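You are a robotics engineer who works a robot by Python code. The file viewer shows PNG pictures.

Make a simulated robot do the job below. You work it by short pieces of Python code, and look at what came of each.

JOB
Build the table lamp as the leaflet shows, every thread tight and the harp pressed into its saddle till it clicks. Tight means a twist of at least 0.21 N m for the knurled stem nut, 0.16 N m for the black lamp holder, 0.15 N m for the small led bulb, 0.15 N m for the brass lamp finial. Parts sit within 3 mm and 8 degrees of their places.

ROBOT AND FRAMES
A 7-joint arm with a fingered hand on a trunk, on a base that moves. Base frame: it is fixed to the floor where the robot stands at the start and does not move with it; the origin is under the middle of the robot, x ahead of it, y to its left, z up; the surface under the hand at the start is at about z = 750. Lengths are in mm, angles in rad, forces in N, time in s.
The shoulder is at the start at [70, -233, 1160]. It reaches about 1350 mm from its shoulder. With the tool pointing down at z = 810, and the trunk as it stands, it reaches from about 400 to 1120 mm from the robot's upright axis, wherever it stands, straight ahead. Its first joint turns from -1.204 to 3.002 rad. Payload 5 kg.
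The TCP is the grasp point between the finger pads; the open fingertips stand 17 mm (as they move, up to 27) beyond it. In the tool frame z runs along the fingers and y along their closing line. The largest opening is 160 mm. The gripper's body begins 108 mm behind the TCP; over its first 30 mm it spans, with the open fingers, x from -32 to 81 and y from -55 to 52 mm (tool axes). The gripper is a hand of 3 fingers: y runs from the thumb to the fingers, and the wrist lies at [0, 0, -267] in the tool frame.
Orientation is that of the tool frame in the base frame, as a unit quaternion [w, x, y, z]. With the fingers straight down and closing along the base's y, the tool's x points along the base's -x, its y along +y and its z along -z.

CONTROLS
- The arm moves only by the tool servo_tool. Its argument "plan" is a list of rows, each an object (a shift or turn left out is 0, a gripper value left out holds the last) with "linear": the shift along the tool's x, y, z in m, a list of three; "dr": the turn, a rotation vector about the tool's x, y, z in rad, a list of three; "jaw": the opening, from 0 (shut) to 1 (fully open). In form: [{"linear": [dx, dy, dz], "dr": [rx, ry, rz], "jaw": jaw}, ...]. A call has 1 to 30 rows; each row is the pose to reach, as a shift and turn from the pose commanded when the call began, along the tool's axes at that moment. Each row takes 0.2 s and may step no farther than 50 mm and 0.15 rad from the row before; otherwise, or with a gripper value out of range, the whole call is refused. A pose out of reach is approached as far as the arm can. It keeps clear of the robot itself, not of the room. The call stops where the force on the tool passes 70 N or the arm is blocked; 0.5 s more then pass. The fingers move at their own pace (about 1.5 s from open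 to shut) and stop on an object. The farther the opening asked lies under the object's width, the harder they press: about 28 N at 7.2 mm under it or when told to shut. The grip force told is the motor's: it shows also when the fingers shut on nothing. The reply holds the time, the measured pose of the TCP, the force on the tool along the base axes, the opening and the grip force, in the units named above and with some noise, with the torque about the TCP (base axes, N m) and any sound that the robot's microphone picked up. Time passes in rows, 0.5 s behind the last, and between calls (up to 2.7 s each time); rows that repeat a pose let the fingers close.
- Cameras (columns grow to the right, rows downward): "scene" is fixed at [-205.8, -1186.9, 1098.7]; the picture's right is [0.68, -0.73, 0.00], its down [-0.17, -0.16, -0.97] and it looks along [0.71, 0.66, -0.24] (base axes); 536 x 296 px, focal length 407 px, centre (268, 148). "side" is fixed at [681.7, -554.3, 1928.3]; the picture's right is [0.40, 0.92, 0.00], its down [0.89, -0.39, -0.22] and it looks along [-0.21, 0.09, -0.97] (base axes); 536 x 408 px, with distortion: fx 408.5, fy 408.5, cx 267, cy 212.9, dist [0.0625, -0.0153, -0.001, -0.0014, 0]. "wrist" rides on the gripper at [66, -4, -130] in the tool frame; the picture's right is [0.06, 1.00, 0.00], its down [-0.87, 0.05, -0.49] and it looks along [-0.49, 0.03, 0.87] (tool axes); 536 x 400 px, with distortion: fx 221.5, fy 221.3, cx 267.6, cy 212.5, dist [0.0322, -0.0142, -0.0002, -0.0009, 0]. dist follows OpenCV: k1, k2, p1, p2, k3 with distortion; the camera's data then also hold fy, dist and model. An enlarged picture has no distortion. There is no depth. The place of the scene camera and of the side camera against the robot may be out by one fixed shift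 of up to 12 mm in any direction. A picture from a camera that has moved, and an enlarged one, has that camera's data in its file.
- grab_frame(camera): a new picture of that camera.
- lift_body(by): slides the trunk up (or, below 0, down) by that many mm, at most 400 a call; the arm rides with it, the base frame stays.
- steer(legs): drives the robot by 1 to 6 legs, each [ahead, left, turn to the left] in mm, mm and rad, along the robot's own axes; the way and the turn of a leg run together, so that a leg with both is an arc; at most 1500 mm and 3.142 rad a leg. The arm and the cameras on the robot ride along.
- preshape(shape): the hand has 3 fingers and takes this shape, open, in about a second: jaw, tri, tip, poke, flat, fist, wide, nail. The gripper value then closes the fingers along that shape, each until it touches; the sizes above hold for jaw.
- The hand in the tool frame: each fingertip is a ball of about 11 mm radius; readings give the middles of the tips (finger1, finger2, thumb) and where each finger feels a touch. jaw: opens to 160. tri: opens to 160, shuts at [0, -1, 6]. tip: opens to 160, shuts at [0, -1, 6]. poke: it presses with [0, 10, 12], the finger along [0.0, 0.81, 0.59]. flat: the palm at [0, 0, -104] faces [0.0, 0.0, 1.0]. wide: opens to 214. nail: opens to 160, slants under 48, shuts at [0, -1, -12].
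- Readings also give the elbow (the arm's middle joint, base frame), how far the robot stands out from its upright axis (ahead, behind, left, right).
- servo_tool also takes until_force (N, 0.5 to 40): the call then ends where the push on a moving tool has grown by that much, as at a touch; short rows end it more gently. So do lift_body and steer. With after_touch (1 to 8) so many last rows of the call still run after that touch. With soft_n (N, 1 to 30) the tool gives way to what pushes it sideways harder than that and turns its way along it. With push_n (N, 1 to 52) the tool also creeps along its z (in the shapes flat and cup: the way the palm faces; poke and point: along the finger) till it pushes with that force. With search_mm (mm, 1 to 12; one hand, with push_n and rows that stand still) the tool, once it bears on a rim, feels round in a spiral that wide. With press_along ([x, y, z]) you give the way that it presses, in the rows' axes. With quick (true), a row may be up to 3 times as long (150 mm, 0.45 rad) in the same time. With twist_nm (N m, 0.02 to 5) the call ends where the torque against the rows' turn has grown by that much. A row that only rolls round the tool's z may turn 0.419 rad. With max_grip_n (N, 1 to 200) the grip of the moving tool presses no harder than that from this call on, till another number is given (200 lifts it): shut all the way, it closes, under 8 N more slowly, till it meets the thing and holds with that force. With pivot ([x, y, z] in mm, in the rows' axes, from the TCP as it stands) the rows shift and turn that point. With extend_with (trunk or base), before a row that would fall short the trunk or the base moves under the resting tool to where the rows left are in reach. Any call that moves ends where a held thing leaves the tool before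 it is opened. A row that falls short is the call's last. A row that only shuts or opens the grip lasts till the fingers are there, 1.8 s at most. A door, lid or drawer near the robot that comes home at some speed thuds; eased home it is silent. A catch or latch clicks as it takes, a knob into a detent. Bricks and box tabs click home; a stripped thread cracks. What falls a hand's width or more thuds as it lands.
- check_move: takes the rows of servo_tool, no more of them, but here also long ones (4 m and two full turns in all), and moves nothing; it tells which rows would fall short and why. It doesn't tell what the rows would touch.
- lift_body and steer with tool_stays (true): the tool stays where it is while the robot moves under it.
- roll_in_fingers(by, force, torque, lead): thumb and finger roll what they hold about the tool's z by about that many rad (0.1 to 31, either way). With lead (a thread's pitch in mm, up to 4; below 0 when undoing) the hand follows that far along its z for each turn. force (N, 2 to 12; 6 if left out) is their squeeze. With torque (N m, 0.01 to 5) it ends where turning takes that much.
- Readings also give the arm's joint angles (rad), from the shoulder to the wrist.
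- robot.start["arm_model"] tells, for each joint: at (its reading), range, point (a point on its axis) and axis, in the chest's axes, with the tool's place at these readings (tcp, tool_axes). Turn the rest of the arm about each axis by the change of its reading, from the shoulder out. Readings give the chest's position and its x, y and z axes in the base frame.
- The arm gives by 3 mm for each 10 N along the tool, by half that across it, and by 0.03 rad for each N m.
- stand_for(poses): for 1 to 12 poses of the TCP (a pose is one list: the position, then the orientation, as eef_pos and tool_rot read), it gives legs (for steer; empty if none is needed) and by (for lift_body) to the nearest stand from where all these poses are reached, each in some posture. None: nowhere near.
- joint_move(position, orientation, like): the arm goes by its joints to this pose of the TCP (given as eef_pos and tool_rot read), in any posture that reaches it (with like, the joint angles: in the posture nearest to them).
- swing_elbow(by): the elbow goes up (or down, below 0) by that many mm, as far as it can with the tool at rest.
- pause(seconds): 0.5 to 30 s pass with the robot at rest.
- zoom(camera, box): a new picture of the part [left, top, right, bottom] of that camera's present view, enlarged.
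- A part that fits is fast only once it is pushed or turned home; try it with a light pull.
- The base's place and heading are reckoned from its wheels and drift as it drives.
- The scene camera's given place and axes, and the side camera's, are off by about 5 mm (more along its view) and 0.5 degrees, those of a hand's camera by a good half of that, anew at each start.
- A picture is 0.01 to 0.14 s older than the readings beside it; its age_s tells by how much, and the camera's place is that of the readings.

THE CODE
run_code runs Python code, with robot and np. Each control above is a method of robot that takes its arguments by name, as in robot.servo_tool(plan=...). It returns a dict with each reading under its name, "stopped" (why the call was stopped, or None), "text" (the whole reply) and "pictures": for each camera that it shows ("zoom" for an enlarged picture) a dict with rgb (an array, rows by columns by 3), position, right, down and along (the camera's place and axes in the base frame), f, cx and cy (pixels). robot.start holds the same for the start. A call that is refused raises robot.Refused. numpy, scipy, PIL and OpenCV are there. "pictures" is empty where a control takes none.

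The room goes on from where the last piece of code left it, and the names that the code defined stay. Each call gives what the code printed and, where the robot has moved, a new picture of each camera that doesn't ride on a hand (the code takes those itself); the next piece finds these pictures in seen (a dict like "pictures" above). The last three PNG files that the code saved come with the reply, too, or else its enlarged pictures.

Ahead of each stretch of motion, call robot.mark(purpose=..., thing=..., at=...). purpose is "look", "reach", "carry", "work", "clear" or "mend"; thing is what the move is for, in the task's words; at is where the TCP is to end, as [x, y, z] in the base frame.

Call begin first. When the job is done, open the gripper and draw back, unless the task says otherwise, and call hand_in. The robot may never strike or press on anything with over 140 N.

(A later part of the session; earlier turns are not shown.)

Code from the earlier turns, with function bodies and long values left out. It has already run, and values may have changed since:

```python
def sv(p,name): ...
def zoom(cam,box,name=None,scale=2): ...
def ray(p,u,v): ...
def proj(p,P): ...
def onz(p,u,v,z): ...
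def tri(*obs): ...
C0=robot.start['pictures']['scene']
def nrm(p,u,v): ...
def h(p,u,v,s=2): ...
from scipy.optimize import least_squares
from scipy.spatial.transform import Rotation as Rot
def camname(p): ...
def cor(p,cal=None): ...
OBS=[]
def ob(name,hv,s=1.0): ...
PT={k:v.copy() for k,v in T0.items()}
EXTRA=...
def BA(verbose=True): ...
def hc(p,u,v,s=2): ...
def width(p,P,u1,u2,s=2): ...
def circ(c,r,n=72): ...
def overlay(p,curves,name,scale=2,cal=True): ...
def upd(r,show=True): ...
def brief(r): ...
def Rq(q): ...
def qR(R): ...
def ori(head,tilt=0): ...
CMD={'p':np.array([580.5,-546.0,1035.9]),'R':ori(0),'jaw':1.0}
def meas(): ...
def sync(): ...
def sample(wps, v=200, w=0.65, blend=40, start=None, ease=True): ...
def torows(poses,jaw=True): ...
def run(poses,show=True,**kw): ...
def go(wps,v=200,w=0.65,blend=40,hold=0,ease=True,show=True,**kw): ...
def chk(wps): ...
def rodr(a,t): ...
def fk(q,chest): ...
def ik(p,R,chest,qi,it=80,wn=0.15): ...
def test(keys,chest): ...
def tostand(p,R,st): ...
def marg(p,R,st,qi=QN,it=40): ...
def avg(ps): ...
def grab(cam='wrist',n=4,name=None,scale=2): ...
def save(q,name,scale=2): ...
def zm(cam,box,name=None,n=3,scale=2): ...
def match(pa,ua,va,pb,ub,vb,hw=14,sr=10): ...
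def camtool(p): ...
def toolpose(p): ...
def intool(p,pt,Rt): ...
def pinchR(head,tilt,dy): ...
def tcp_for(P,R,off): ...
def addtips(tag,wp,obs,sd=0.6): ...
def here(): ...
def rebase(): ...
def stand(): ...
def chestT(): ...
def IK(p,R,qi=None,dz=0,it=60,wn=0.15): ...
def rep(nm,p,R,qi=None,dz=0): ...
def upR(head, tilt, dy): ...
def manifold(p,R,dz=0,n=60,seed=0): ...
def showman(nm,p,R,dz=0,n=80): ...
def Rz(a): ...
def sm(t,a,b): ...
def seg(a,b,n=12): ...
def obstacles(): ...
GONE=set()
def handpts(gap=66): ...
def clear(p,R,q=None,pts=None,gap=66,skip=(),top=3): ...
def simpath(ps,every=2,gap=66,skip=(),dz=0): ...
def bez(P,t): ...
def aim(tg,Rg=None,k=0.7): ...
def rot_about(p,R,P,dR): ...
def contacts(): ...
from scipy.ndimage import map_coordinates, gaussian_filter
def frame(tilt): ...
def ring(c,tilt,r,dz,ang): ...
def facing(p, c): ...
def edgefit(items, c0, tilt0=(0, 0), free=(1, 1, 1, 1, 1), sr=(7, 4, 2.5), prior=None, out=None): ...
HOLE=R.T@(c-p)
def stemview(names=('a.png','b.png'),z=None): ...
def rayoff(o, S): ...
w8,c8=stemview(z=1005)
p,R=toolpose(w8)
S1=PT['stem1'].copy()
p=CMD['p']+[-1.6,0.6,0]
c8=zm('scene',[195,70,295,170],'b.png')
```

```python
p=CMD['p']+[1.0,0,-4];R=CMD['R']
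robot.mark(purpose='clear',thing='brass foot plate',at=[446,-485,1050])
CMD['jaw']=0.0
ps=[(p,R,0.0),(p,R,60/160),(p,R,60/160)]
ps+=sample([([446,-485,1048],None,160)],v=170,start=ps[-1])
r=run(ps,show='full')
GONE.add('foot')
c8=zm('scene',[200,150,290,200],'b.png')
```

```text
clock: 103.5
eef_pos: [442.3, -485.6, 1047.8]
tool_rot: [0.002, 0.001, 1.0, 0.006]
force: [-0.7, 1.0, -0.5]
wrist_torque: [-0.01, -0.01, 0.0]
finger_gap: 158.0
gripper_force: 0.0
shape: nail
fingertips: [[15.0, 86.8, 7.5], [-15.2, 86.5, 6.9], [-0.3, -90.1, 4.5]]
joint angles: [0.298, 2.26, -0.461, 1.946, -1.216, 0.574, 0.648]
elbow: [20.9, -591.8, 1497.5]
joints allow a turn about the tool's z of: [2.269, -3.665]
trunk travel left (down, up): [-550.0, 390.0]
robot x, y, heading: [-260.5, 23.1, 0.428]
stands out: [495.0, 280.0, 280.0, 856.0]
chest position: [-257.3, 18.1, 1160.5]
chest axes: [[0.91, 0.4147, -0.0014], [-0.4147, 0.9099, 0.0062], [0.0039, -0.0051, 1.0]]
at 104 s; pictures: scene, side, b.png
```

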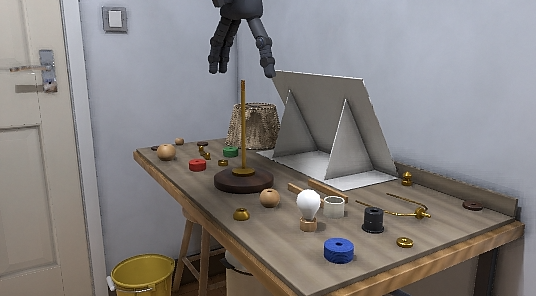

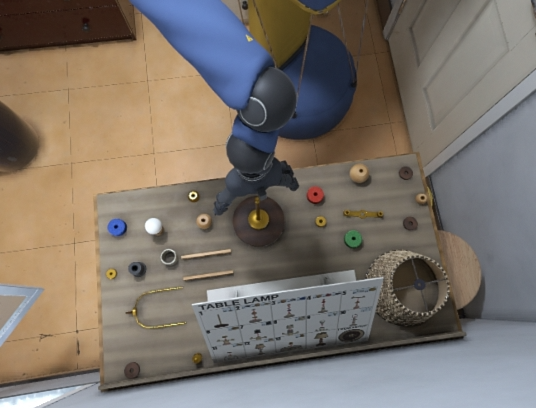

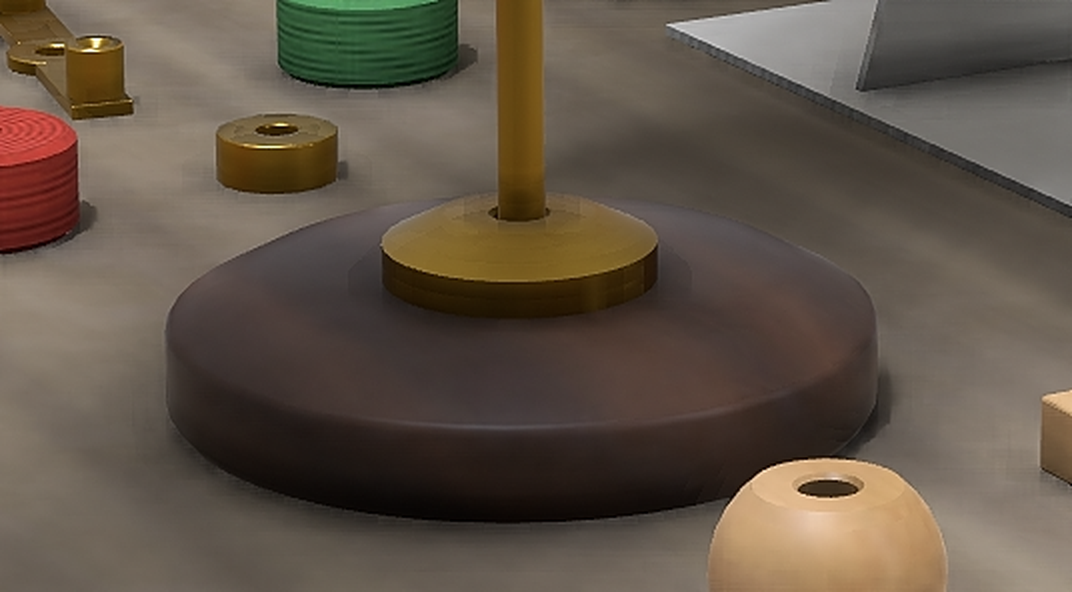

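```python
ZT=762.3
for k in('ballL','sp2','sp3','sp1','blue','ballM','red','ballS','cap','sad1','sad2','nut','holder','sleeve','bulbc','washer','finial'): print(k,PT[k].round(1),round(PT[k][2]-ZT,1))
for k in('ballL','sp2','sp3','ballS','red'):
    for hd in(0,30,60):
        rep(f'{k} {hd}',[PT[k][0],PT[k][1],775],ori(hd,0))
for hd in(-22,): q=rep('sp1',[685,-949,770],ori(hd,0))
```

```text
ballL [ 433.8 -158.4  809.3] 47.0
sp2 [483.  -25.2 769.9] 7.6
sp3 [624.3 -84.5 770. ] 7.7
sp1 [ 684.1 -948.9  770. ] 7.7
blue [ 303.9 -862.5  784.8] 22.5
ballM [ 386.4 -629.6  796. ] 33.7
red [ 440.1 -303.   785.9] 23.6
ballS [572.2 -24.8 785.9] 23.6
cap [ 301.5 -631.4  777.9] 15.6
sad1 [ 524.2 -240.7  779.9] 17.6
sad2 [ 566.  -154.3  779.8] 17.5
nut [ 518.1 -319.7  774.3] 12.0
holder [ 438.7 -849.2  799.1] 36.8
sleeve [ 445.2 -756.   793.3] 31.0
bulbc [ 354.4 -760.7  817. ] 54.7
washer [ 421.2 -921.   769.8] 7.5
finial [ 725.5 -780.5  797.9] 35.6
ballL 0      err    0 m 0.31(j4) [-0.7   2.17  0.3   2.2  -0.92  0.09  1.39] elb [ 304. -478. 1387.] j5 [ 425. -157. 1136.] j6 [ 434. -158. 1042.]
ballL 30     err    0 m 0.31(j4) [-0.7   2.17  0.3   2.2  -0.92  0.1   0.87] elb [ 304. -478. 1388.] j5 [ 425. -157. 1136.] j6 [ 434. -158. 1042.]
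ballL 60     err    0 m 0.31(j4) [-0.7   2.18  0.29  2.2  -0.92  0.1   0.34] elb [ 304. -477. 1389.] j5 [ 425. -157. 1136.] j6 [ 434. -158. 1042.]
sp2 0        err    0 m 0.20(j2) [-0.93  2.37  0.57  2.05 -0.92  0.17  1.54] elb [ 376. -358. 1383.] j5 [ 468.  -25. 1135.] j6 [ 483.  -25. 1042.]
sp2 30       err    0 m 0.20(j2) [-0.93  2.37  0.57  2.05 -0.92  0.17  1.01] elb [ 376. -358. 1383.] j5 [ 467.  -25. 1135.] j6 [ 483.  -25. 1042.]
sp2 60       err    0 m 0.20(j2) [-0.93  2.37  0.56  2.05 -0.91  0.17  0.49] elb [ 376. -358. 1384.] j5 [ 467.  -25. 1135.] j6 [ 483.  -25. 1042.]
sp3 0        err    0 m 0.19(j1) [-0.97  2.37  0.5   1.73 -0.9   0.32  1.27] elb [ 382. -356. 1370.] j5 [ 596.  -76. 1131.] j6 [ 624.  -85. 1042.]
sp3 30       err    0 m 0.19(j1) [-0.96  2.37  0.49  1.73 -0.89  0.32  0.74] elb [ 382. -355. 1371.] j5 [ 596.  -76. 1131.] j6 [ 624.  -85. 1042.]
sp3 60       err    0 m 0.19(j1) [-0.96  2.37  0.49  1.73 -0.89  0.32  0.22] elb [ 382. -355. 1371.] j5 [ 596.  -76. 1131.] j6 [ 624.  -85. 1042.]
ballS 0      err    0 m 0.16(j2) [-0.99  2.4   0.57  1.84 -0.92  0.26  1.4 ] elb [ 390. -335. 1372.] j5 [ 548.  -21. 1133.] j6 [ 572.  -25. 1042.]
ballS 30     err    0 m 0.16(j2) [-0.98  2.4   0.57  1.84 -0.91  0.27  0.88] elb [ 389. -335. 1372.] j5 [ 548.  -21. 1133.] j6 [ 572.  -25. 1042.]
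ballS 60     err    0 m 0.16(j2) [-0.98  2.41  0.57  1.84 -0.91  0.27  0.36] elb [ 389. -335. 1373.] j5 [ 548.  -21. 1133.] j6 [ 572.  -25. 1042.]
red 0        err    0 m 0.37(j4) [-0.33  2.   -0.09  2.14 -0.99  0.11  1.09] elb [ 211. -582. 1364.] j5 [ 431. -298. 1135.] j6 [ 440. -303. 1042.]
red 30       err    0 m 0.37(j4) [-0.34  2.   -0.09  2.14 -0.98  0.11  0.56] elb [ 211. -580. 1367.] j5 [ 431. -298. 1135.] j6 [ 440. -303. 1042.]
red 60       err    0 m 0.37(j4) [-0.34  2.01 -0.1   2.14 -0.96  0.11  0.04] elb [ 212. -577. 1372.] j5 [ 431. -298. 1135.] j6 [ 440. -303. 1042.]
sp1          err  542 m 0.00(j1) [-1.15  1.88  0.25  0.06 -0.24  1.44  0.89] elb [ 281. -571. 1200.] j5 [ 551. -895. 1261.] j6 [ 600. -975. 1254.]
at 104 s; pictures: none, as the robot has not moved
```

```python
def vori(hd): return ori(hd,0)@Rot.from_euler('x',-0.8,degrees=True).as_matrix()
print((vori(0)@[0,-40,0]))
def approach(k,hd,gap,z,via=(),off=(0,1.3),v=220,name=None):
    R=vori(hd); P=PT[k]; tg=np.r_[P[:2]-(R@[off[0],off[1],0])[:2],z]
    wps=list(via)+[(tg+[0,0,35],R,gap),(tg,R,gap)]
    ps=sample(wps,v=v,w=0.7,blend=60)
    ps=ps[:-1]+[((ps[-2][0]+2*ps[-1][0])/3,ps[-1][1],ps[-1][2]),ps[-1],ps[-1]]
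    return ps,tg,R
ps,tg,R=approach('ballL',30,60,830,via=[([440,-330,1010],vori(15),110)])
simpath(ps,3); print(robot.check_move(plan=torows(ps,False))['text'])
robot.mark(purpose='reach',thing='large wooden ball',at=[float(tg[0]),float(tg[1]),777])
r=run(ps)
def zat(cam,P,half,name=None,n=3):
    p=robot.grab_frame(camera=cam)['pictures'][cam]; uv=proj(cor(p),P)[0]; H,W=p['rgb'].shape[:2]; hy=half*H/W
    u=np.clip(uv[0],half,W-half); v=np.clip(uv[1],hy,H-hy)
    return zm(cam,[u-half,v-hy,u+half,v+hy],name,n)
w1_=zat('wrist',PT['ballL'],110,'a.png'); c1_=zat('scene',PT['ballL'],45,'b.png')
```

```text
[  0.         -39.99610096  -0.55848721]
0 [ 445. -463. 1043.] e0 m0.30 j2 [ 0.2  2.3 -0.4  2.  -1.2  0.6  0.7] [  33. -584. 1506.] [(51, 'stem'), (178, 'leaflet'), (218, 'strut0.2')]
3 [ 441. -343. 1009.] e0 m0.32 j2 [ 0.1  2.2 -0.2  2.1 -1.1  0.5  0.7] [  86. -563. 1506.] [(43, 'stem'), (200, 'leaflet'), (201, 'ballL')]
6 [ 437. -243.  936.] e0 m0.32 j4 [-0.2  2.2 -0.   2.2 -1.   0.4  0.8] [ 171. -535. 1480.] [(110, 'ballL'), (130, 'red'), (150, 'nut')]
9 [ 434. -160.  849.] e0 m0.29 j4 [-0.5  2.2  0.2  2.2 -0.9  0.2  0.9] [ 265. -481. 1443.] [(24, 'ballL'), (68, 'table'), (89, 'red')]
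12 [ 434. -160.  830.] e0 m0.30 j4 [-0.6  2.2  0.3  2.2 -0.9  0.2  0.9] [ 275. -486. 1423.] [(8, 'ballL'), (49, 'table'), (79, 'red')]
every row is in reach
fingertips at the last pose, as now bent (base frame): [[376.0, -93.0, 826.0], [401.0, -78.0, 826.0], [477.0, -238.0, 826.0]]
clock: 106.6 | eef_pos: [430.0, -158.5, 832.2] | tool_rot: [-0.002, -0.258, 0.966, 0.009] | force: [0.7, 0.7, -0.1] | wrist_torque: [-0.01, 0.02, 0.0] | finger_gap: 60.5 | gripper_force: 0.0 | fingertips: [[15.6, 39.7, -2.9], [-15.5, 39.8, -2.4], [0.0, -41.6, -4.2]] | elbow: [267.3, -471.6, 1449.8] | joints allow a turn about the tool's z of: [2.094, -3.84]
at 107 s; pictures: scene, side, a.png, b.png
```

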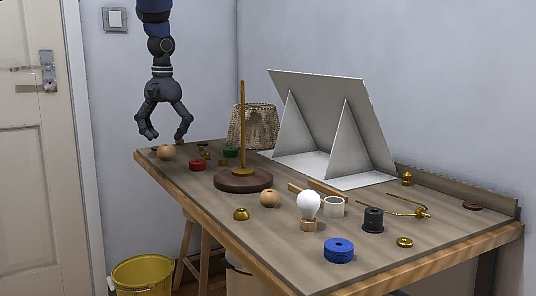

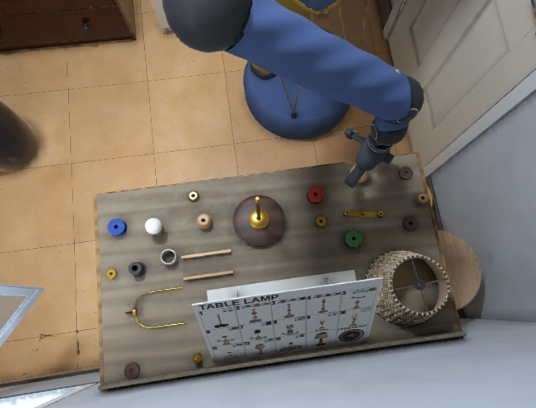

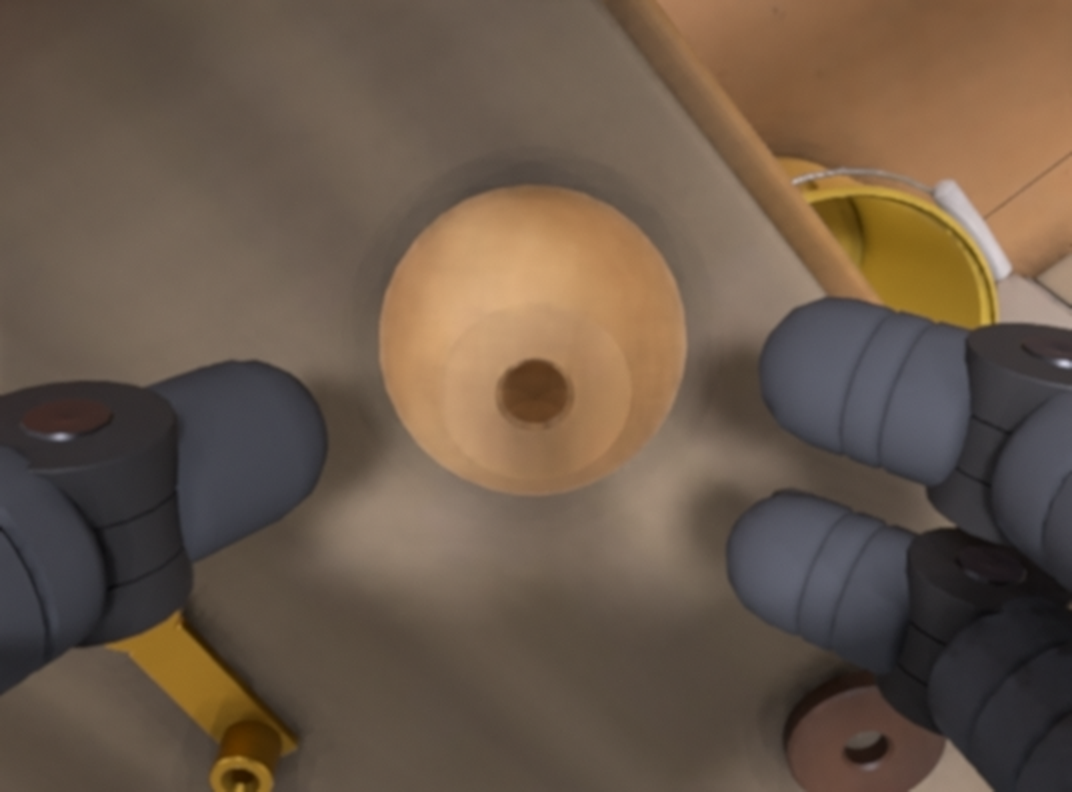

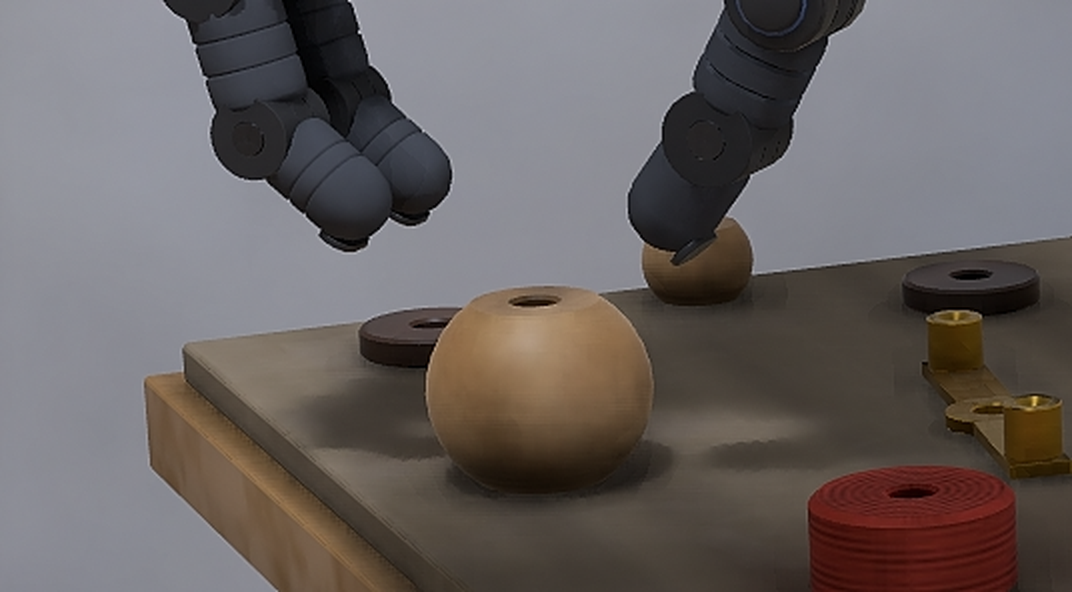

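```python
ob('ballL',h(w1_,535,394),0.8); ob('ballL',h(c1_,535,300),0.8); ob('sp2',h(w1_,866,750)); ob('sad2',h(w1_,240,776)); ob('sp3',h(c1_,971,275)); ob('sad2',h(c1_,955,316)); ob('sad1',h(c1_,1034,402)); ob('red',h(c1_,911,491))
BA(['ballL','sp2','sp3','sad1','sad2','stem1'])
def gtarget(P,R,z,off=(0,1.3)): return np.r_[np.array(P[:2])-(R@[off[0],off[1],0])[:2],z]
tg=gtarget(PT['ballL'],R,777.3); pc,Rc=aim(tg,R,0.85); print(tg,pc)
ps=sample([(pc+[0,0,30],Rc),(pc,Rc)],v=70,blend=15); ps+=[ps[-1]]
r=run(ps); contacts(); print(here()[0]-tg)
```

```text
side [-7.9   2.   -2.02] [ 0.11  0.13 -0.04] sd [2.  2.3 0.9] [0.12 0.1  0.05]
scene [-0.79  5.86 -9.12] [-0.27 -0.43 -0.5 ] sd [1.1 1.9 0.7] [0.1  0.06 0.06]
wrist [-0.19  0.28 -8.53] [-0.05  0.02 -0.08] sd [0.2 0.3 0.5] [0.08 0.05 0.05]
ballL [ 434.2 -158.1  807.9] [0.4 0.4 0.7]
sad1 [ 524.9 -241.3  780. ] [0.6 0.7 0.6]
sad2 [ 566.2 -154.9  779.9] [0.6 0.5 0.6]
sp2 [484.3 -25.8 770.3] [0.6 0.8 0.6]
sp3 [624.8 -85.3 770.3] [0.7 0.9 0.6]
stem1 [ 446.6 -484.4 1018.8] [0.3 0.3 0.5]
rms 0.5 [('finial', 'wrist', array([ 0.6, -2.6]))]
[ 434.81478441 -159.26478459  777.3       ] [ 437.31297453 -159.88508033  775.24958419]
clock: 108.1 | eef_pos: [433.3, -158.8, 778.4] | tool_rot: [0.0, -0.261, 0.965, 0.006] | force: [-0.1, 0.1, -0.5] | wrist_torque: [0.03, 0.0, 0.01] | finger_gap: 59.9 | gripper_force: 0.2 | fingertips: [[15.6, 39.7, -2.9], [-15.5, 39.8, -2.4], [-0.3, -41.6, -3.5]] | elbow: [299.2, -458.9, 1423.0] | joints allow a turn about the tool's z of: [2.094, -3.84]
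[ 433.8 -158.5  778.7] [array([ 400.3, -132.1,  782.1]), array([ 427.1, -116.4,  781.6]), array([ 455.1, -194.3,  781.8])]
[]
[-0.98455724  0.76157992  1.4355769 ]
at 108 s; pictures: scene, side
```

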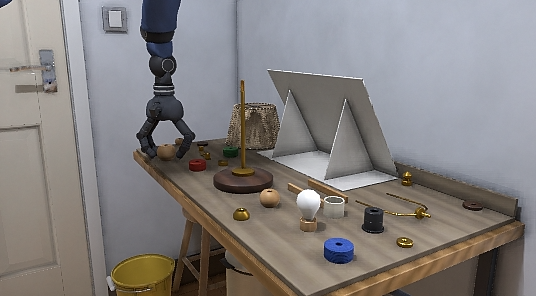

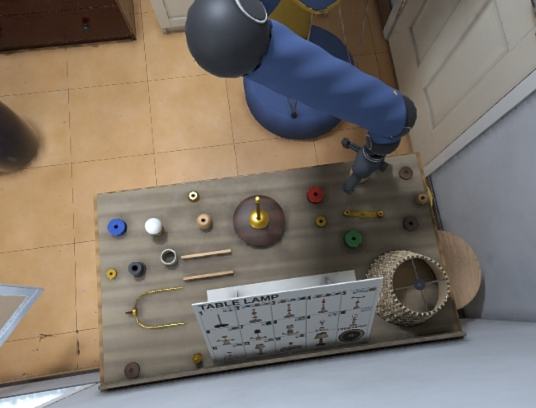

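```python
p=CMD['p']+[0.8,-0.6,-3];R=CMD['R']
r=run([(p,R,53/160)]+[(p,R,0.0)]*3,max_grip_n=15); contacts()
if r['gripper_force']>8:
    robot.mark(purpose='carry',thing='large wooden ball',at=[446,-485,1050])
    r=go([(p+[0,0,45],)],v=80,hold=1); contacts()
w7=zm('wrist',[160,130,380,295],'a.png'); c7=zat('scene',here()[0]+[0,0,8],45,'b.png')
```

```text
clock: 109.7 | eef_pos: [435.6, -160.2, 774.9] | tool_rot: [0.0, -0.261, 0.965, 0.006] | force: [0.5, -0.6, 0.2] | mean force: [-0.03, -0.03, -0.1] | wrist_torque: [-0.01, 0.0, 0.01] | finger_gap: 46.6 | gripper_force: 14.8 | fingertips: [[15.0, 32.4, -11.8], [-15.0, 32.2, -12.2], [0.7, -35.5, -10.4]] | touch: [[11.7, 24.5, -14.5], [-12.9, 24.5, -14.2], [0.4, -26.9, -12.4]] | elbow: [302.2, -456.4, 1418.2] | joints allow a turn about the tool's z of: [2.094, -3.84]
[ 436.6 -159.3  775.4] [array([ 407.4, -139. ,  787.6]), array([ 433.4, -124.1,  788. ]), array([ 453.9, -190.5,  785.4])]
[array([ 6.8, -5.2,  2.6]), array([ 2.1, -7.7,  1.9]), array([-4.1,  7.6,  2.1])]
clock: 111.0 | eef_pos: [437.3, -162.2, 820.8] | tool_rot: [0.001, -0.261, 0.965, 0.006] | force: [-1.1, -0.2, 0.4] | wrist_torque: [0.01, 0.02, 0.02] | finger_gap: 46.5 | gripper_force: 15.0 | fingertips: [[15.1, 32.8, -12.0], [-15.4, 33.2, -12.8], [-0.2, -35.4, -12.0]] | touch: [[11.7, 25.7, -14.5], [-12.9, 25.3, -14.3], [-0.6, -25.5, -12.1]] | elbow: [274.1, -467.5, 1441.3] | joints allow a turn about the tool's z of: [2.094, -3.84]
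  err [-0.8 -1.7  3.6] [ 0.26 -0.24 -0.02]
[ 437.1 -162.4  820.3] [array([ 407.6, -141.8,  832.7]), array([ 433.7, -126.1,  833.6]), array([ 455.2, -193. ,  831.9])]
[array([ 6.5, -4.4,  2.4]), array([ 1.8, -8.1,  1.4]), array([-4.6,  8.8,  0.2])]
at 111 s; pictures: scene, side, a.png, b.png
```

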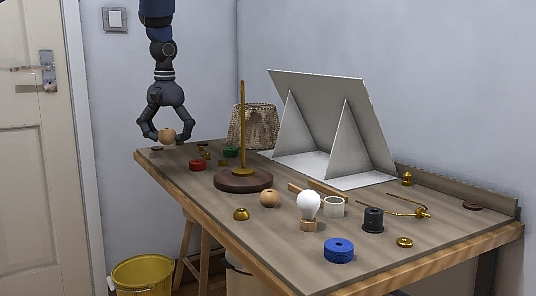

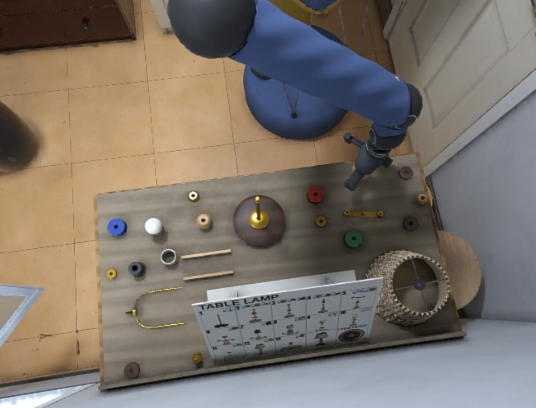

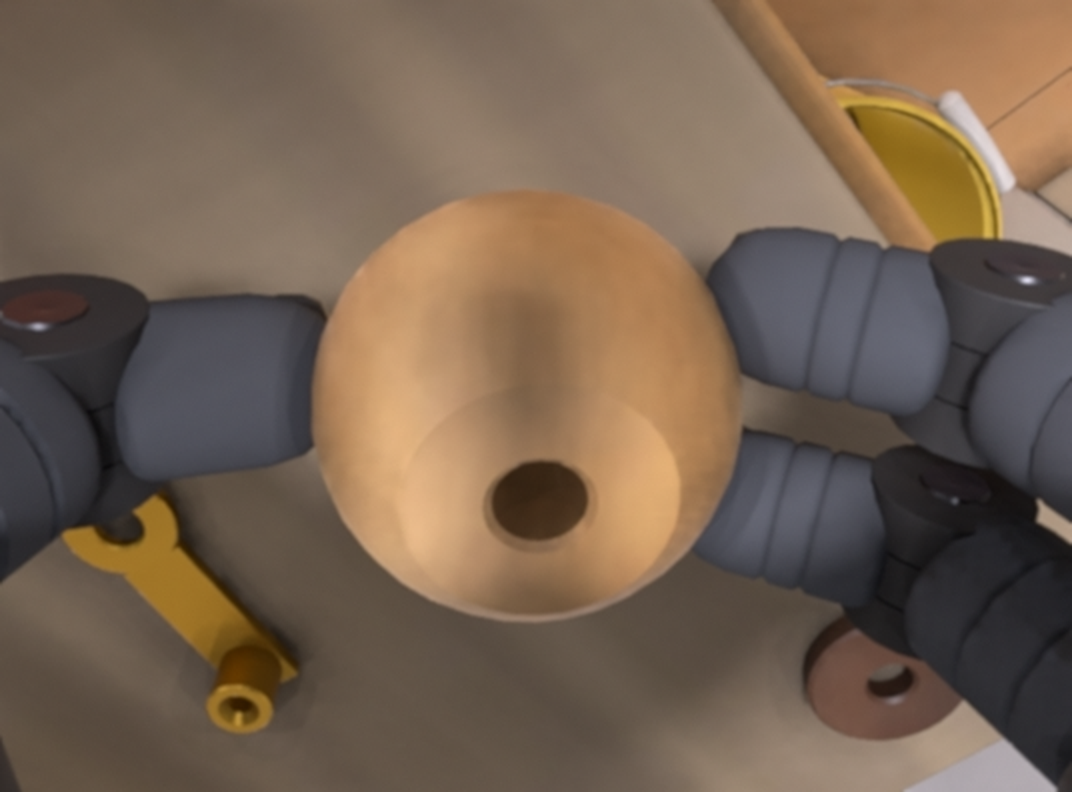

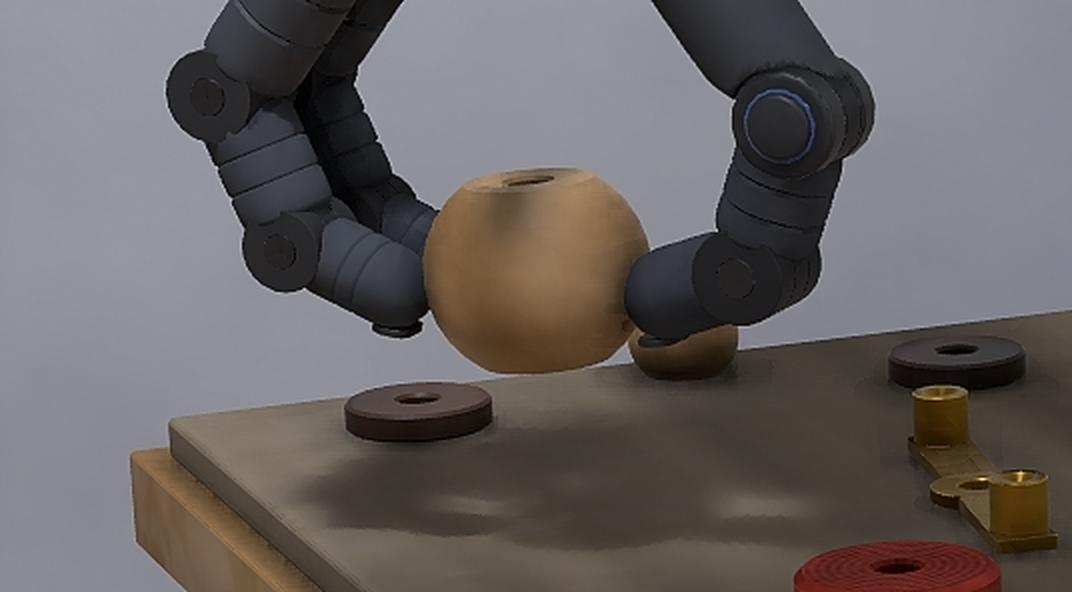

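```python
def curve(q,c,tilt,it,an):
    if len(it)>4 and it[4]=='S':
        C=np.array(c)+frame(tilt)[:,2]*it[2]; d=C-q['position']; L=np.linalg.norm(d); d=d/L; r=it[1]
        u=q['right']-d*(q['right']@d); u/=np.linalg.norm(u); v=np.cross(u,d); t=np.radians(an)   # 0 right, 90 up in the picture
        return C-d*r*r/L+r*np.sqrt(1-r*r/L/L)*(np.cos(t)[:,None]*u+np.sin(t)[:,None]*v)
    if len(it)>4 and it[4]=='C':  # side line of a cylinder: dz is (z0,z1), arcs give the side (+-1)
        ax=frame(tilt)[:,2]; d=np.array(c)-q['position']; d=d-ax*(d@ax); L=np.linalg.norm(d); d/=L; s=np.cross(d,ax)*it[3]; r=it[1]
        return np.array(c)+np.outer(an,ax)-d*r*r/L+s*r*np.sqrt(1-r*r/L/L)
    return ring(c,tilt,it[1],it[2],an)
def edgefit(items,c0,tilt0=(0,0),free=(1,1,1,1,1),sr=(7,4,2.5),prior=None,out=None):
    x=np.r_[c0,tilt0].astype(float); fr=np.array(free,bool); G={}
    for it in items:
        if id(it[0]) not in G: G[id(it[0])]=(np.log(gaussian_filter(it[0]['rgb'].astype(float),(0.8,0.8,0))+15),cor(it[0]),it[0])
    angs=[]
    for it in items:
        ty=it[4] if len(it)>4 else 'R'
        angs.append(np.linspace(it[2][0],it[2][1],12) if ty=='C' else (0 if ty=='S' else facing(it[0],c0))+np.arange(it[3][0],it[3][1]+0.1,4 if it[1]>9 else 10))
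    for s in sr:
        D=[]
        for it,an in zip(items,angs):
            im,q,_=G[id(it[0])]; uv=proj(q,curve(q,x[:3],x[3:],it,an)); tg_=proj(q,curve(q,x[:3],x[3:],it,an+1))-uv
            nn=np.stack([-tg_[:,1],tg_[:,0]],1); nn/=np.linalg.norm(nn,axis=1)[:,None]
            ss=np.arange(-s,s+0.01,0.25); P=uv[:,None]+ss[None,:,None]*nn[:,None]
            V=np.stack([map_coordinates(im[...,k],[P[...,1],P[...,0]],order=3,mode='nearest',prefilter=False) for k in range(3)],-1)
            g=np.linalg.norm(np.gradient(V,axis=1),axis=2)*np.exp(-0.5*(ss/(s*1.2))**2); k=g.argmax(1)
            D.append((q,it,an,P[np.arange(len(k)),k],nn))
        def res(y):
            z=x.copy(); z[fr]=y
            r=[((proj(q,curve(q,z[:3],z[3:],it,an))-E)*nn).sum(1) for q,it,an,E,nn in D]
            if prior: r.append(prior(z))
            return np.concatenate(r)
        so=least_squares(res,x[fr],loss='cauchy',f_scale=0.6,x_scale=np.array([1,1,1,.03,.03])[fr]); x[fr]=so.x
    if out:
        for nm,(pid,(im,q,pic)) in zip(out,G.items()):
            overlay(pic,[curve(q,x[:3],x[3:],it,an) for it,an in zip(items,angs) if id(it[0])==pid],nm)
    return x[:3],x[3:],np.median(np.abs(so.fun))
ct,e=tri(hc(w7,540,503),hc(c7,529,180)); cs_,e2=tri(hc(w7,528,405),hc(c7,537,273)); print(ct,e,cs_,e2,ct-cs_)
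d=(ct-cs_)/np.linalg.norm(ct-cs_)
c,tl,m=edgefit([(w7,6.4,0,(-180,180)),(w7,15.6,0,(50,130)),(w7,15.6,0,(-130,-50)),(w7,27.6,-22.8,(30,150),'S'),(w7,27.6,-22.8,(190,240),'S'),(w7,27.6,-22.8,(-60,-40),'S'),(c7,27.6,-22.8,(15,50),'S'),(c7,27.6,-22.8,(130,150),'S'),(c7,27.6,-22.8,(200,230),'S'),(c7,15.6,0,(110,250)),(c7,15.6,-45.6,(-60,60))],ct,(-d[1],d[0]),out=['a.png','b.png'])
def inhand(wp,c,tl,hgt):
    p,R=toolpose(wp); ax=frame(tl)[:,2]; return R.T@(c-ax*hgt-p),R.T@ax
BOT,AX=inhand(w7,c,tl,45.6); print(c,np.degrees(tl),m,BOT,AX)
```

```text
[ 435.55519436 -162.75606644  857.89507443] [np.float64(0.8819109328215233), np.float64(0.8819109328214424)] [ 436.58753433 -162.96988468  834.26294939] [np.float64(0.5855266176628334), np.float64(0.5855266176631363)] [-1.03233997  0.21381824 23.63212504]
[ 434.83008429 -162.06571728  858.34314943] [-3.82892349 -2.07873942] 0.40023364894074986 [ 1.8076497  -2.11221972  7.12289674] [-0.0048217   0.08787235 -0.99612007]
at 111 s; pictures: a.png, b.png
```

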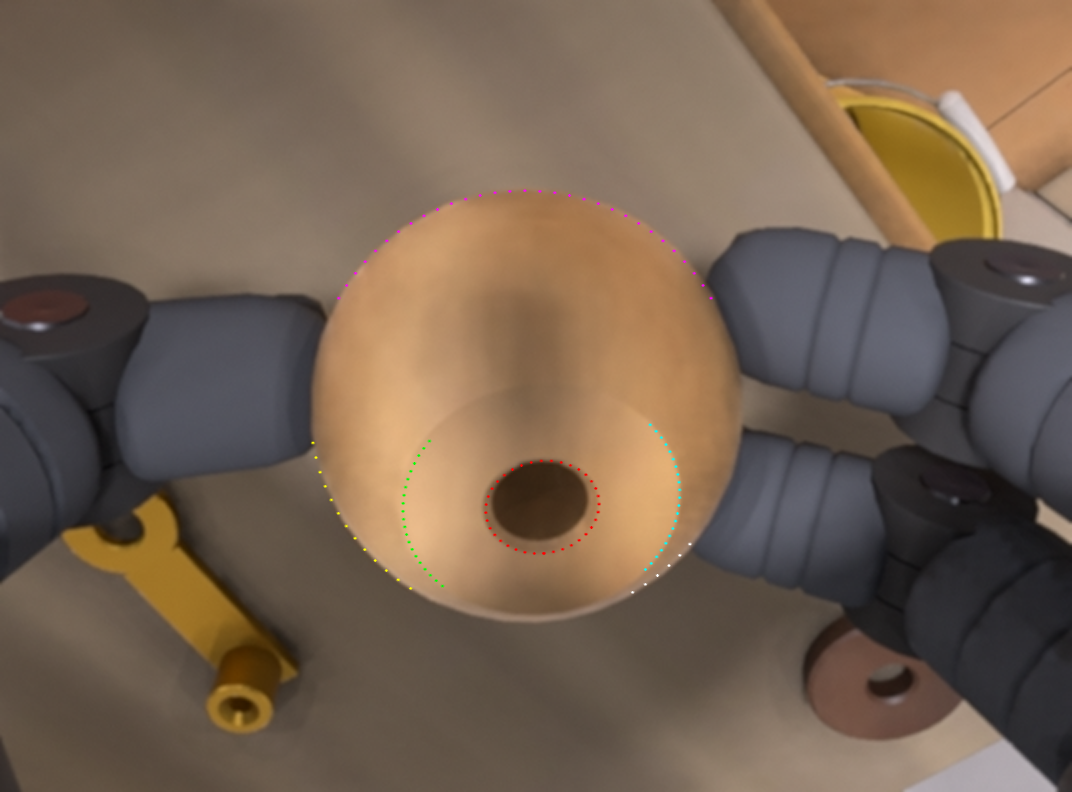

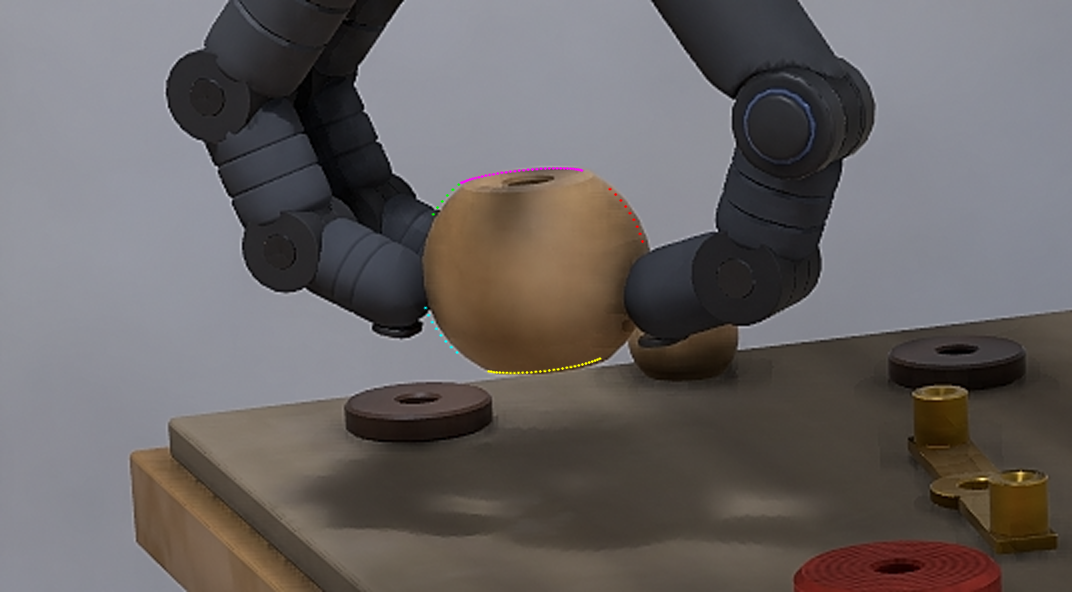

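```python
def upright(hd,AX):
    R=ori(hd,0); a=R@AX; v=np.cross(a,[0,0,1.]); return Rot.from_rotvec(v/np.linalg.norm(v)*np.arcsin(np.linalg.norm(v))).as_matrix()@R
def tostem(hd,BOT,AX,via,gapz=6,v=200,S=None,k=0.7,dry=False,hover=32):
    S=PT['stem1'] if S is None else S
    Rs=upright(hd,AX); tg=S+[0,0,gapz]-Rs@BOT; pc,Rc=aim(tg,Rs,k)
    ps=sample([(a,None) if i<len(via)-1 or len(via)==1 and False else (a,Rc) for i,a in enumerate(via)]+[(pc+[0,0,hover],Rc)],v=v,w=0.6,blend=60)
    ps=ps[:-1]+[(pc+[0,0,dz],Rc,ps[-1][2]) for dz in(hover*0.85,hover*0.5,hover*0.22,2,0,0)]
    if dry:
        simpath([(a,b,None) for a,b,_ in ps],3,gap=70); print(robot.check_move(plan=torows(ps[:30],False))['text'].split('\n')[0])
    return ps,tg
ps,tg=tostem(10,BOT,AX,[[438,-220,940],[444,-390,1062]],dry=True)
robot.mark(purpose='carry',thing='large wooden ball',at=[float(a) for a in tg])
r=run(ps); S1=PT['stem1'].copy()
def stemview(names=('a.png','b.png'),z=None,half=90):
    q=cor(C0); uv=proj(q,[S1[0],S1[1],S1[2]+12 if z is None else z])[0]
    return zm('wrist',[270-half,215-half*0.75,270+half,215+half*0.75],names[0]), zm('scene',[uv[0]-45,uv[1]-25,uv[0]+45,uv[1]+25],names[1])
w8,c8=stemview(z=1040,half=110); p,R=toolpose(w8); print(p+R@BOT-S1,R@AX)
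def ballfit(w,c,Rb,hh,rf,c0,tl0,out=('a.png','b.png'),rc=6.4):
    return edgefit([(w,rc,0,(-180,180)),(w,rf,0,(50,130)),(w,rf,0,(-130,-50)),(w,Rb,-hh,(30,150),'S'),(w,Rb,-hh,(195,240),'S'),(w,Rb,-hh,(-70,-45),'S'),(c,Rb,-hh,(20,45),'S'),(c,Rb,-hh,(135,150),'S'),(c,Rb,-hh,(205,230),'S'),(c,Rb,-hh,(-50,-35),'S'),(c,rf,0,(110,250)),(c,rf,-2*hh,(-60,60))],c0,tl0,out=out)
def guess(w,BOT,AX,hgt):
    p,R=toolpose(w); a=R@AX; return p+R@BOT+a*hgt,(-a[1],a[0])
c,tl,m=ballfit(w8,c8,27.6,22.8,15.6,*guess(w8,BOT,AX,45.6)); print(c-45.6*frame(tl)[:,2]-S1,np.degrees(tl),m,inhand(w8,c,tl,45.6))
```

```text
0 [ 438. -170.  837.] e0 m0.30 j4 [-0.5  2.2  0.2  2.2 -0.9  0.2  0.8] [ 267. -482. 1440.] [(13, 'ballL'), (56, 'table'), (71, 'red')]
3 [ 439. -229.  939.] e0 m0.31 j4 [-0.2  2.2  0.1  2.2 -1.1  0.4  0.7] [ 183. -539. 1466.] [(114, 'ballL'), (134, 'red'), (157, 'nut')]
6 [ 442. -321. 1012.] e0 m0.34 j5 [ 0.1  2.2 -0.2  2.1 -1.1  0.5  0.7] [  95. -575. 1488.] [(85, 'stem'), (207, 'ballL'), (208, 'red')]
9 [ 446. -424. 1062.] e0 m0.29 j2 [ 0.2  2.3 -0.4  2.  -1.1  0.7  0.6] [  35. -577. 1515.] [(20, 'stem'), (195, 'leaflet'), (254, 'strut0.2')]
12 [ 449. -481. 1046.] e0 m0.28 j2 [ 0.3  2.3 -0.5  1.9 -1.1  0.7  0.5] [  28. -581. 1513.] [(29, 'stem'), (174, 'leaflet'), (217, 'strut0.2')]
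15 [ 449. -481. 1030.] e0 m0.29 j2 [ 0.3  2.3 -0.5  1.9 -1.1  0.6  0.5] [  32. -584. 1506.] [(26, 'stem'), (171, 'leaflet'), (212, 'strut0.2')]
16 [ 449. -481. 1030.] e0 m0.29 j2 [ 0.3  2.3 -0.5  1.9 -1.1  0.6  0.5] [  32. -584. 1507.] [(26, 'stem'), (171, 'leaflet'), (212, 'strut0.2')]
every row is in reach
clock: 114.4 | eef_pos: [448.3, -483.1, 1030.6] | tool_rot: [-0.006, -0.089, 0.995, 0.043] | force: [0.1, 1.0, -0.5] | wrist_torque: [0.0, 0.05, -0.02] | finger_gap: 46.5 | gripper_force: 14.7 | fingertips: [[15.1, 32.8, -12.0], [-15.4, 33.2, -12.8], [-0.2, -35.4, -12.0]] | touch: [[11.4, 25.1, -13.6], [-12.5, 25.4, -13.5], [0.3, -25.3, -13.3]] | elbow: [29.6, -602.1, 1482.0] | joints allow a turn about the tool's z of: [2.618, -3.665]
[0.8246907  0.35290552 4.75986425] [0.00823149 0.00190921 0.9999643 ]
[1.01035284 0.5656245  3.28188275] [-0.34023186  1.15201269] 0.6385423898413787 (array([ 1.58152445, -2.06610314,  8.60980284]), array([-0.01722547,  0.08968857, -0.99582089]))
at 114 s; pictures: scene, side, a.png, b.png
```

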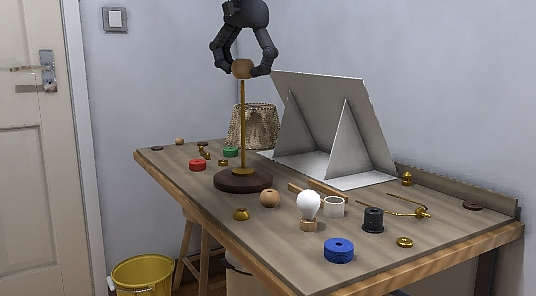

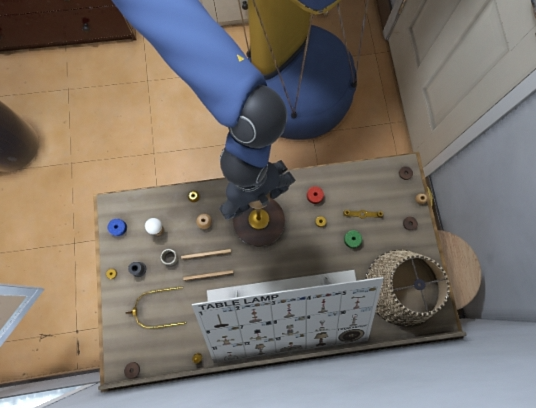

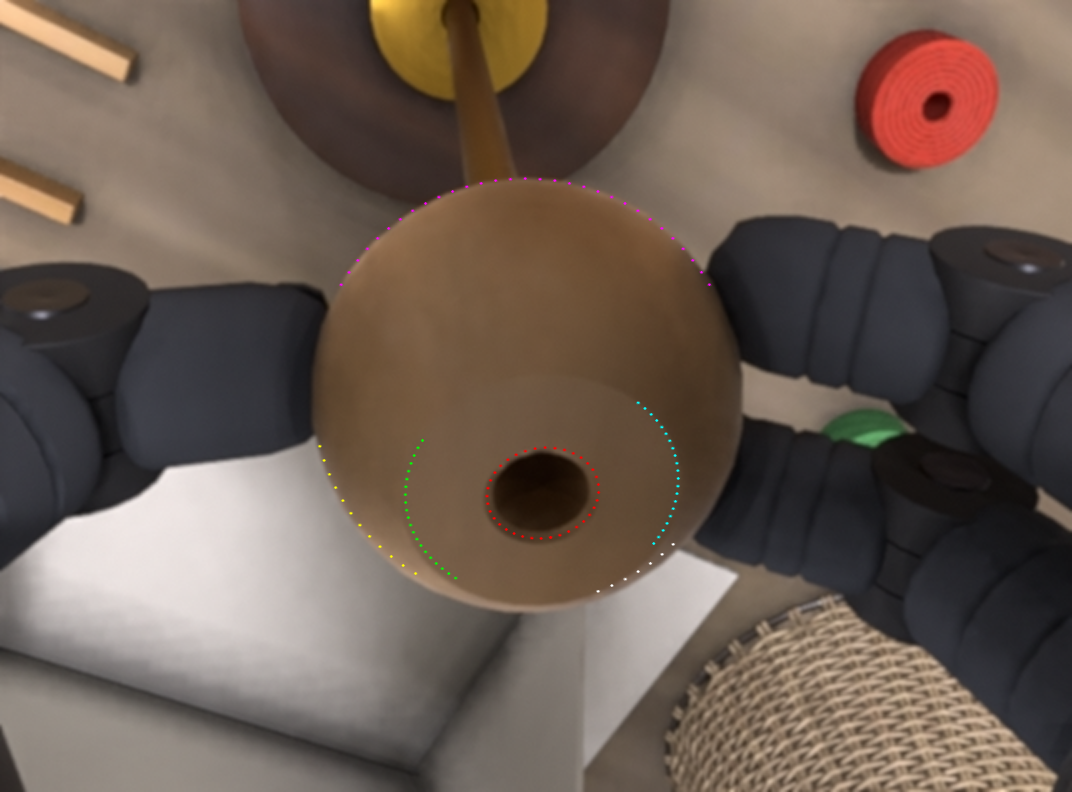

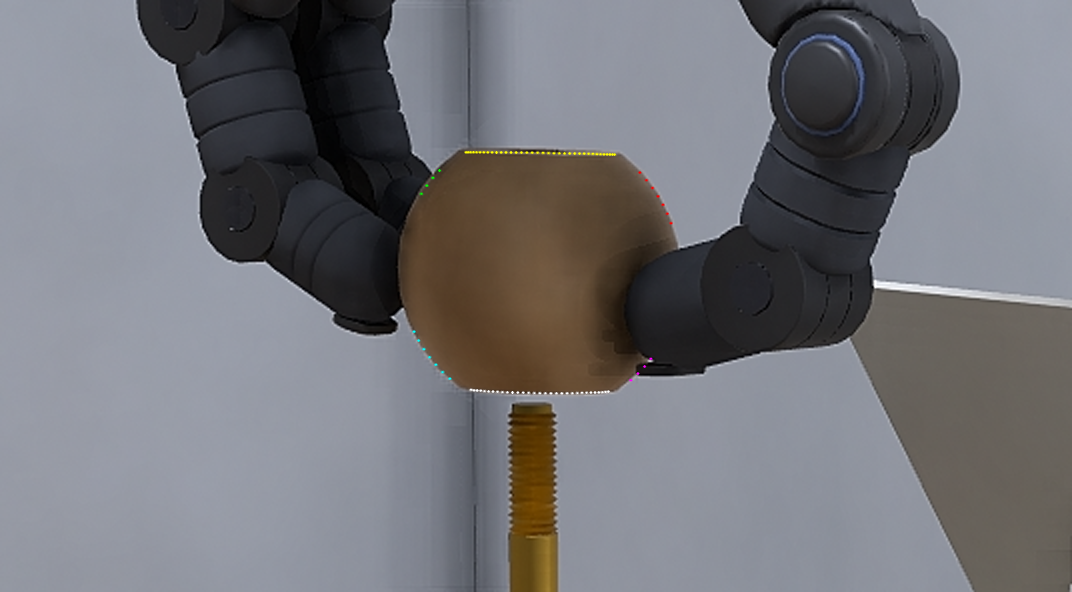

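```python
print('stem scene',rayoff(hc(c8,532,408),S1),rayoff(hc(c8,533.5,570),S1),'ball scene',rayoff(hc(c8,540,390),S1))
print('stem wrist',rayoff(hc(w8,490,175),S1),rayoff(hc(w8,462,20),S1))
print(proj(cor(c8),S1)*2)
```

```text
stem scene [-0.82531842  0.76706346 -0.        ] [-0.80303995  0.74640444 -0.        ] ball scene [ 0.35747013 -0.33335076  0.        ]
stem wrist [-0.29528558  0.68672174 -0.        ] [-0.39784801  0.91611935 -0.        ]
[[537.1556542  404.57918736]]
at 114 s; pictures: none, as the robot has not moved
```

```python
# the lamp has moved: keep the old sightings under old names
def retire(names,tag):
    for i,o in enumerate(OBS):
        if o[0] in names: OBS[i]=(o[0]+tag,)+o[1:]
    for n in names: PT[n+tag]=PT[n].copy()
retire(['stem0','stem1'],'_a'); EXTRA[0]=lambda P:(P['stem0_a'][:2]-P['stem1_a'][:2])/0.3
for k in('stem0','stem1'): PT[k]=PT[k]+[-1.45,0.2,0]
S1=PT['stem1'].copy()
Pb=CMD['p']+CMD['R']@BOT
p1,R1=rot_about(CMD['p'],CMD['R'],Pb,Rot.from_euler('xy',[0.25,-0.8],degrees=True).as_matrix())
p1=p1+[-2.6,-0.2,0]
r=go([(p1+[0,0,0],R1),(p1+[0,0,-30],R1)],v=15,w=0.1,blend=0.5,ease=False,until_force=5)
w8,c8=stemview(z=1020,half=110); p,R=toolpose(w8); print(p+R@BOT-S1)
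```

```text
clock: 117.1 | eef_pos: [445.7, -482.6, 1003.1] | tool_rot: [0.005, -0.089, 0.995, 0.045] | force: [2.9, 0.0, -1.2] | wrist_torque: [-0.01, 0.02, -0.01] | finger_gap: 46.3 | gripper_force: 14.9 | fingertips: [[15.1, 32.8, -12.0], [-15.4, 33.2, -12.8], [-0.2, -35.4, -12.0]] | touch: [[11.5, 24.9, -14.7], [-13.0, 24.8, -14.8], [-0.6, -25.9, -13.0]] | elbow: [23.9, -614.5, 1463.8] | joints allow a turn about the tool's z of: [2.618, -3.665]
  err [-0.4 -1.1  3.2] [ 0.11 -0.09  0.15]
[ -1.02369516  -0.20593837 -22.95368029]
at 117 s; pictures: scene, side, a.png, b.png
```

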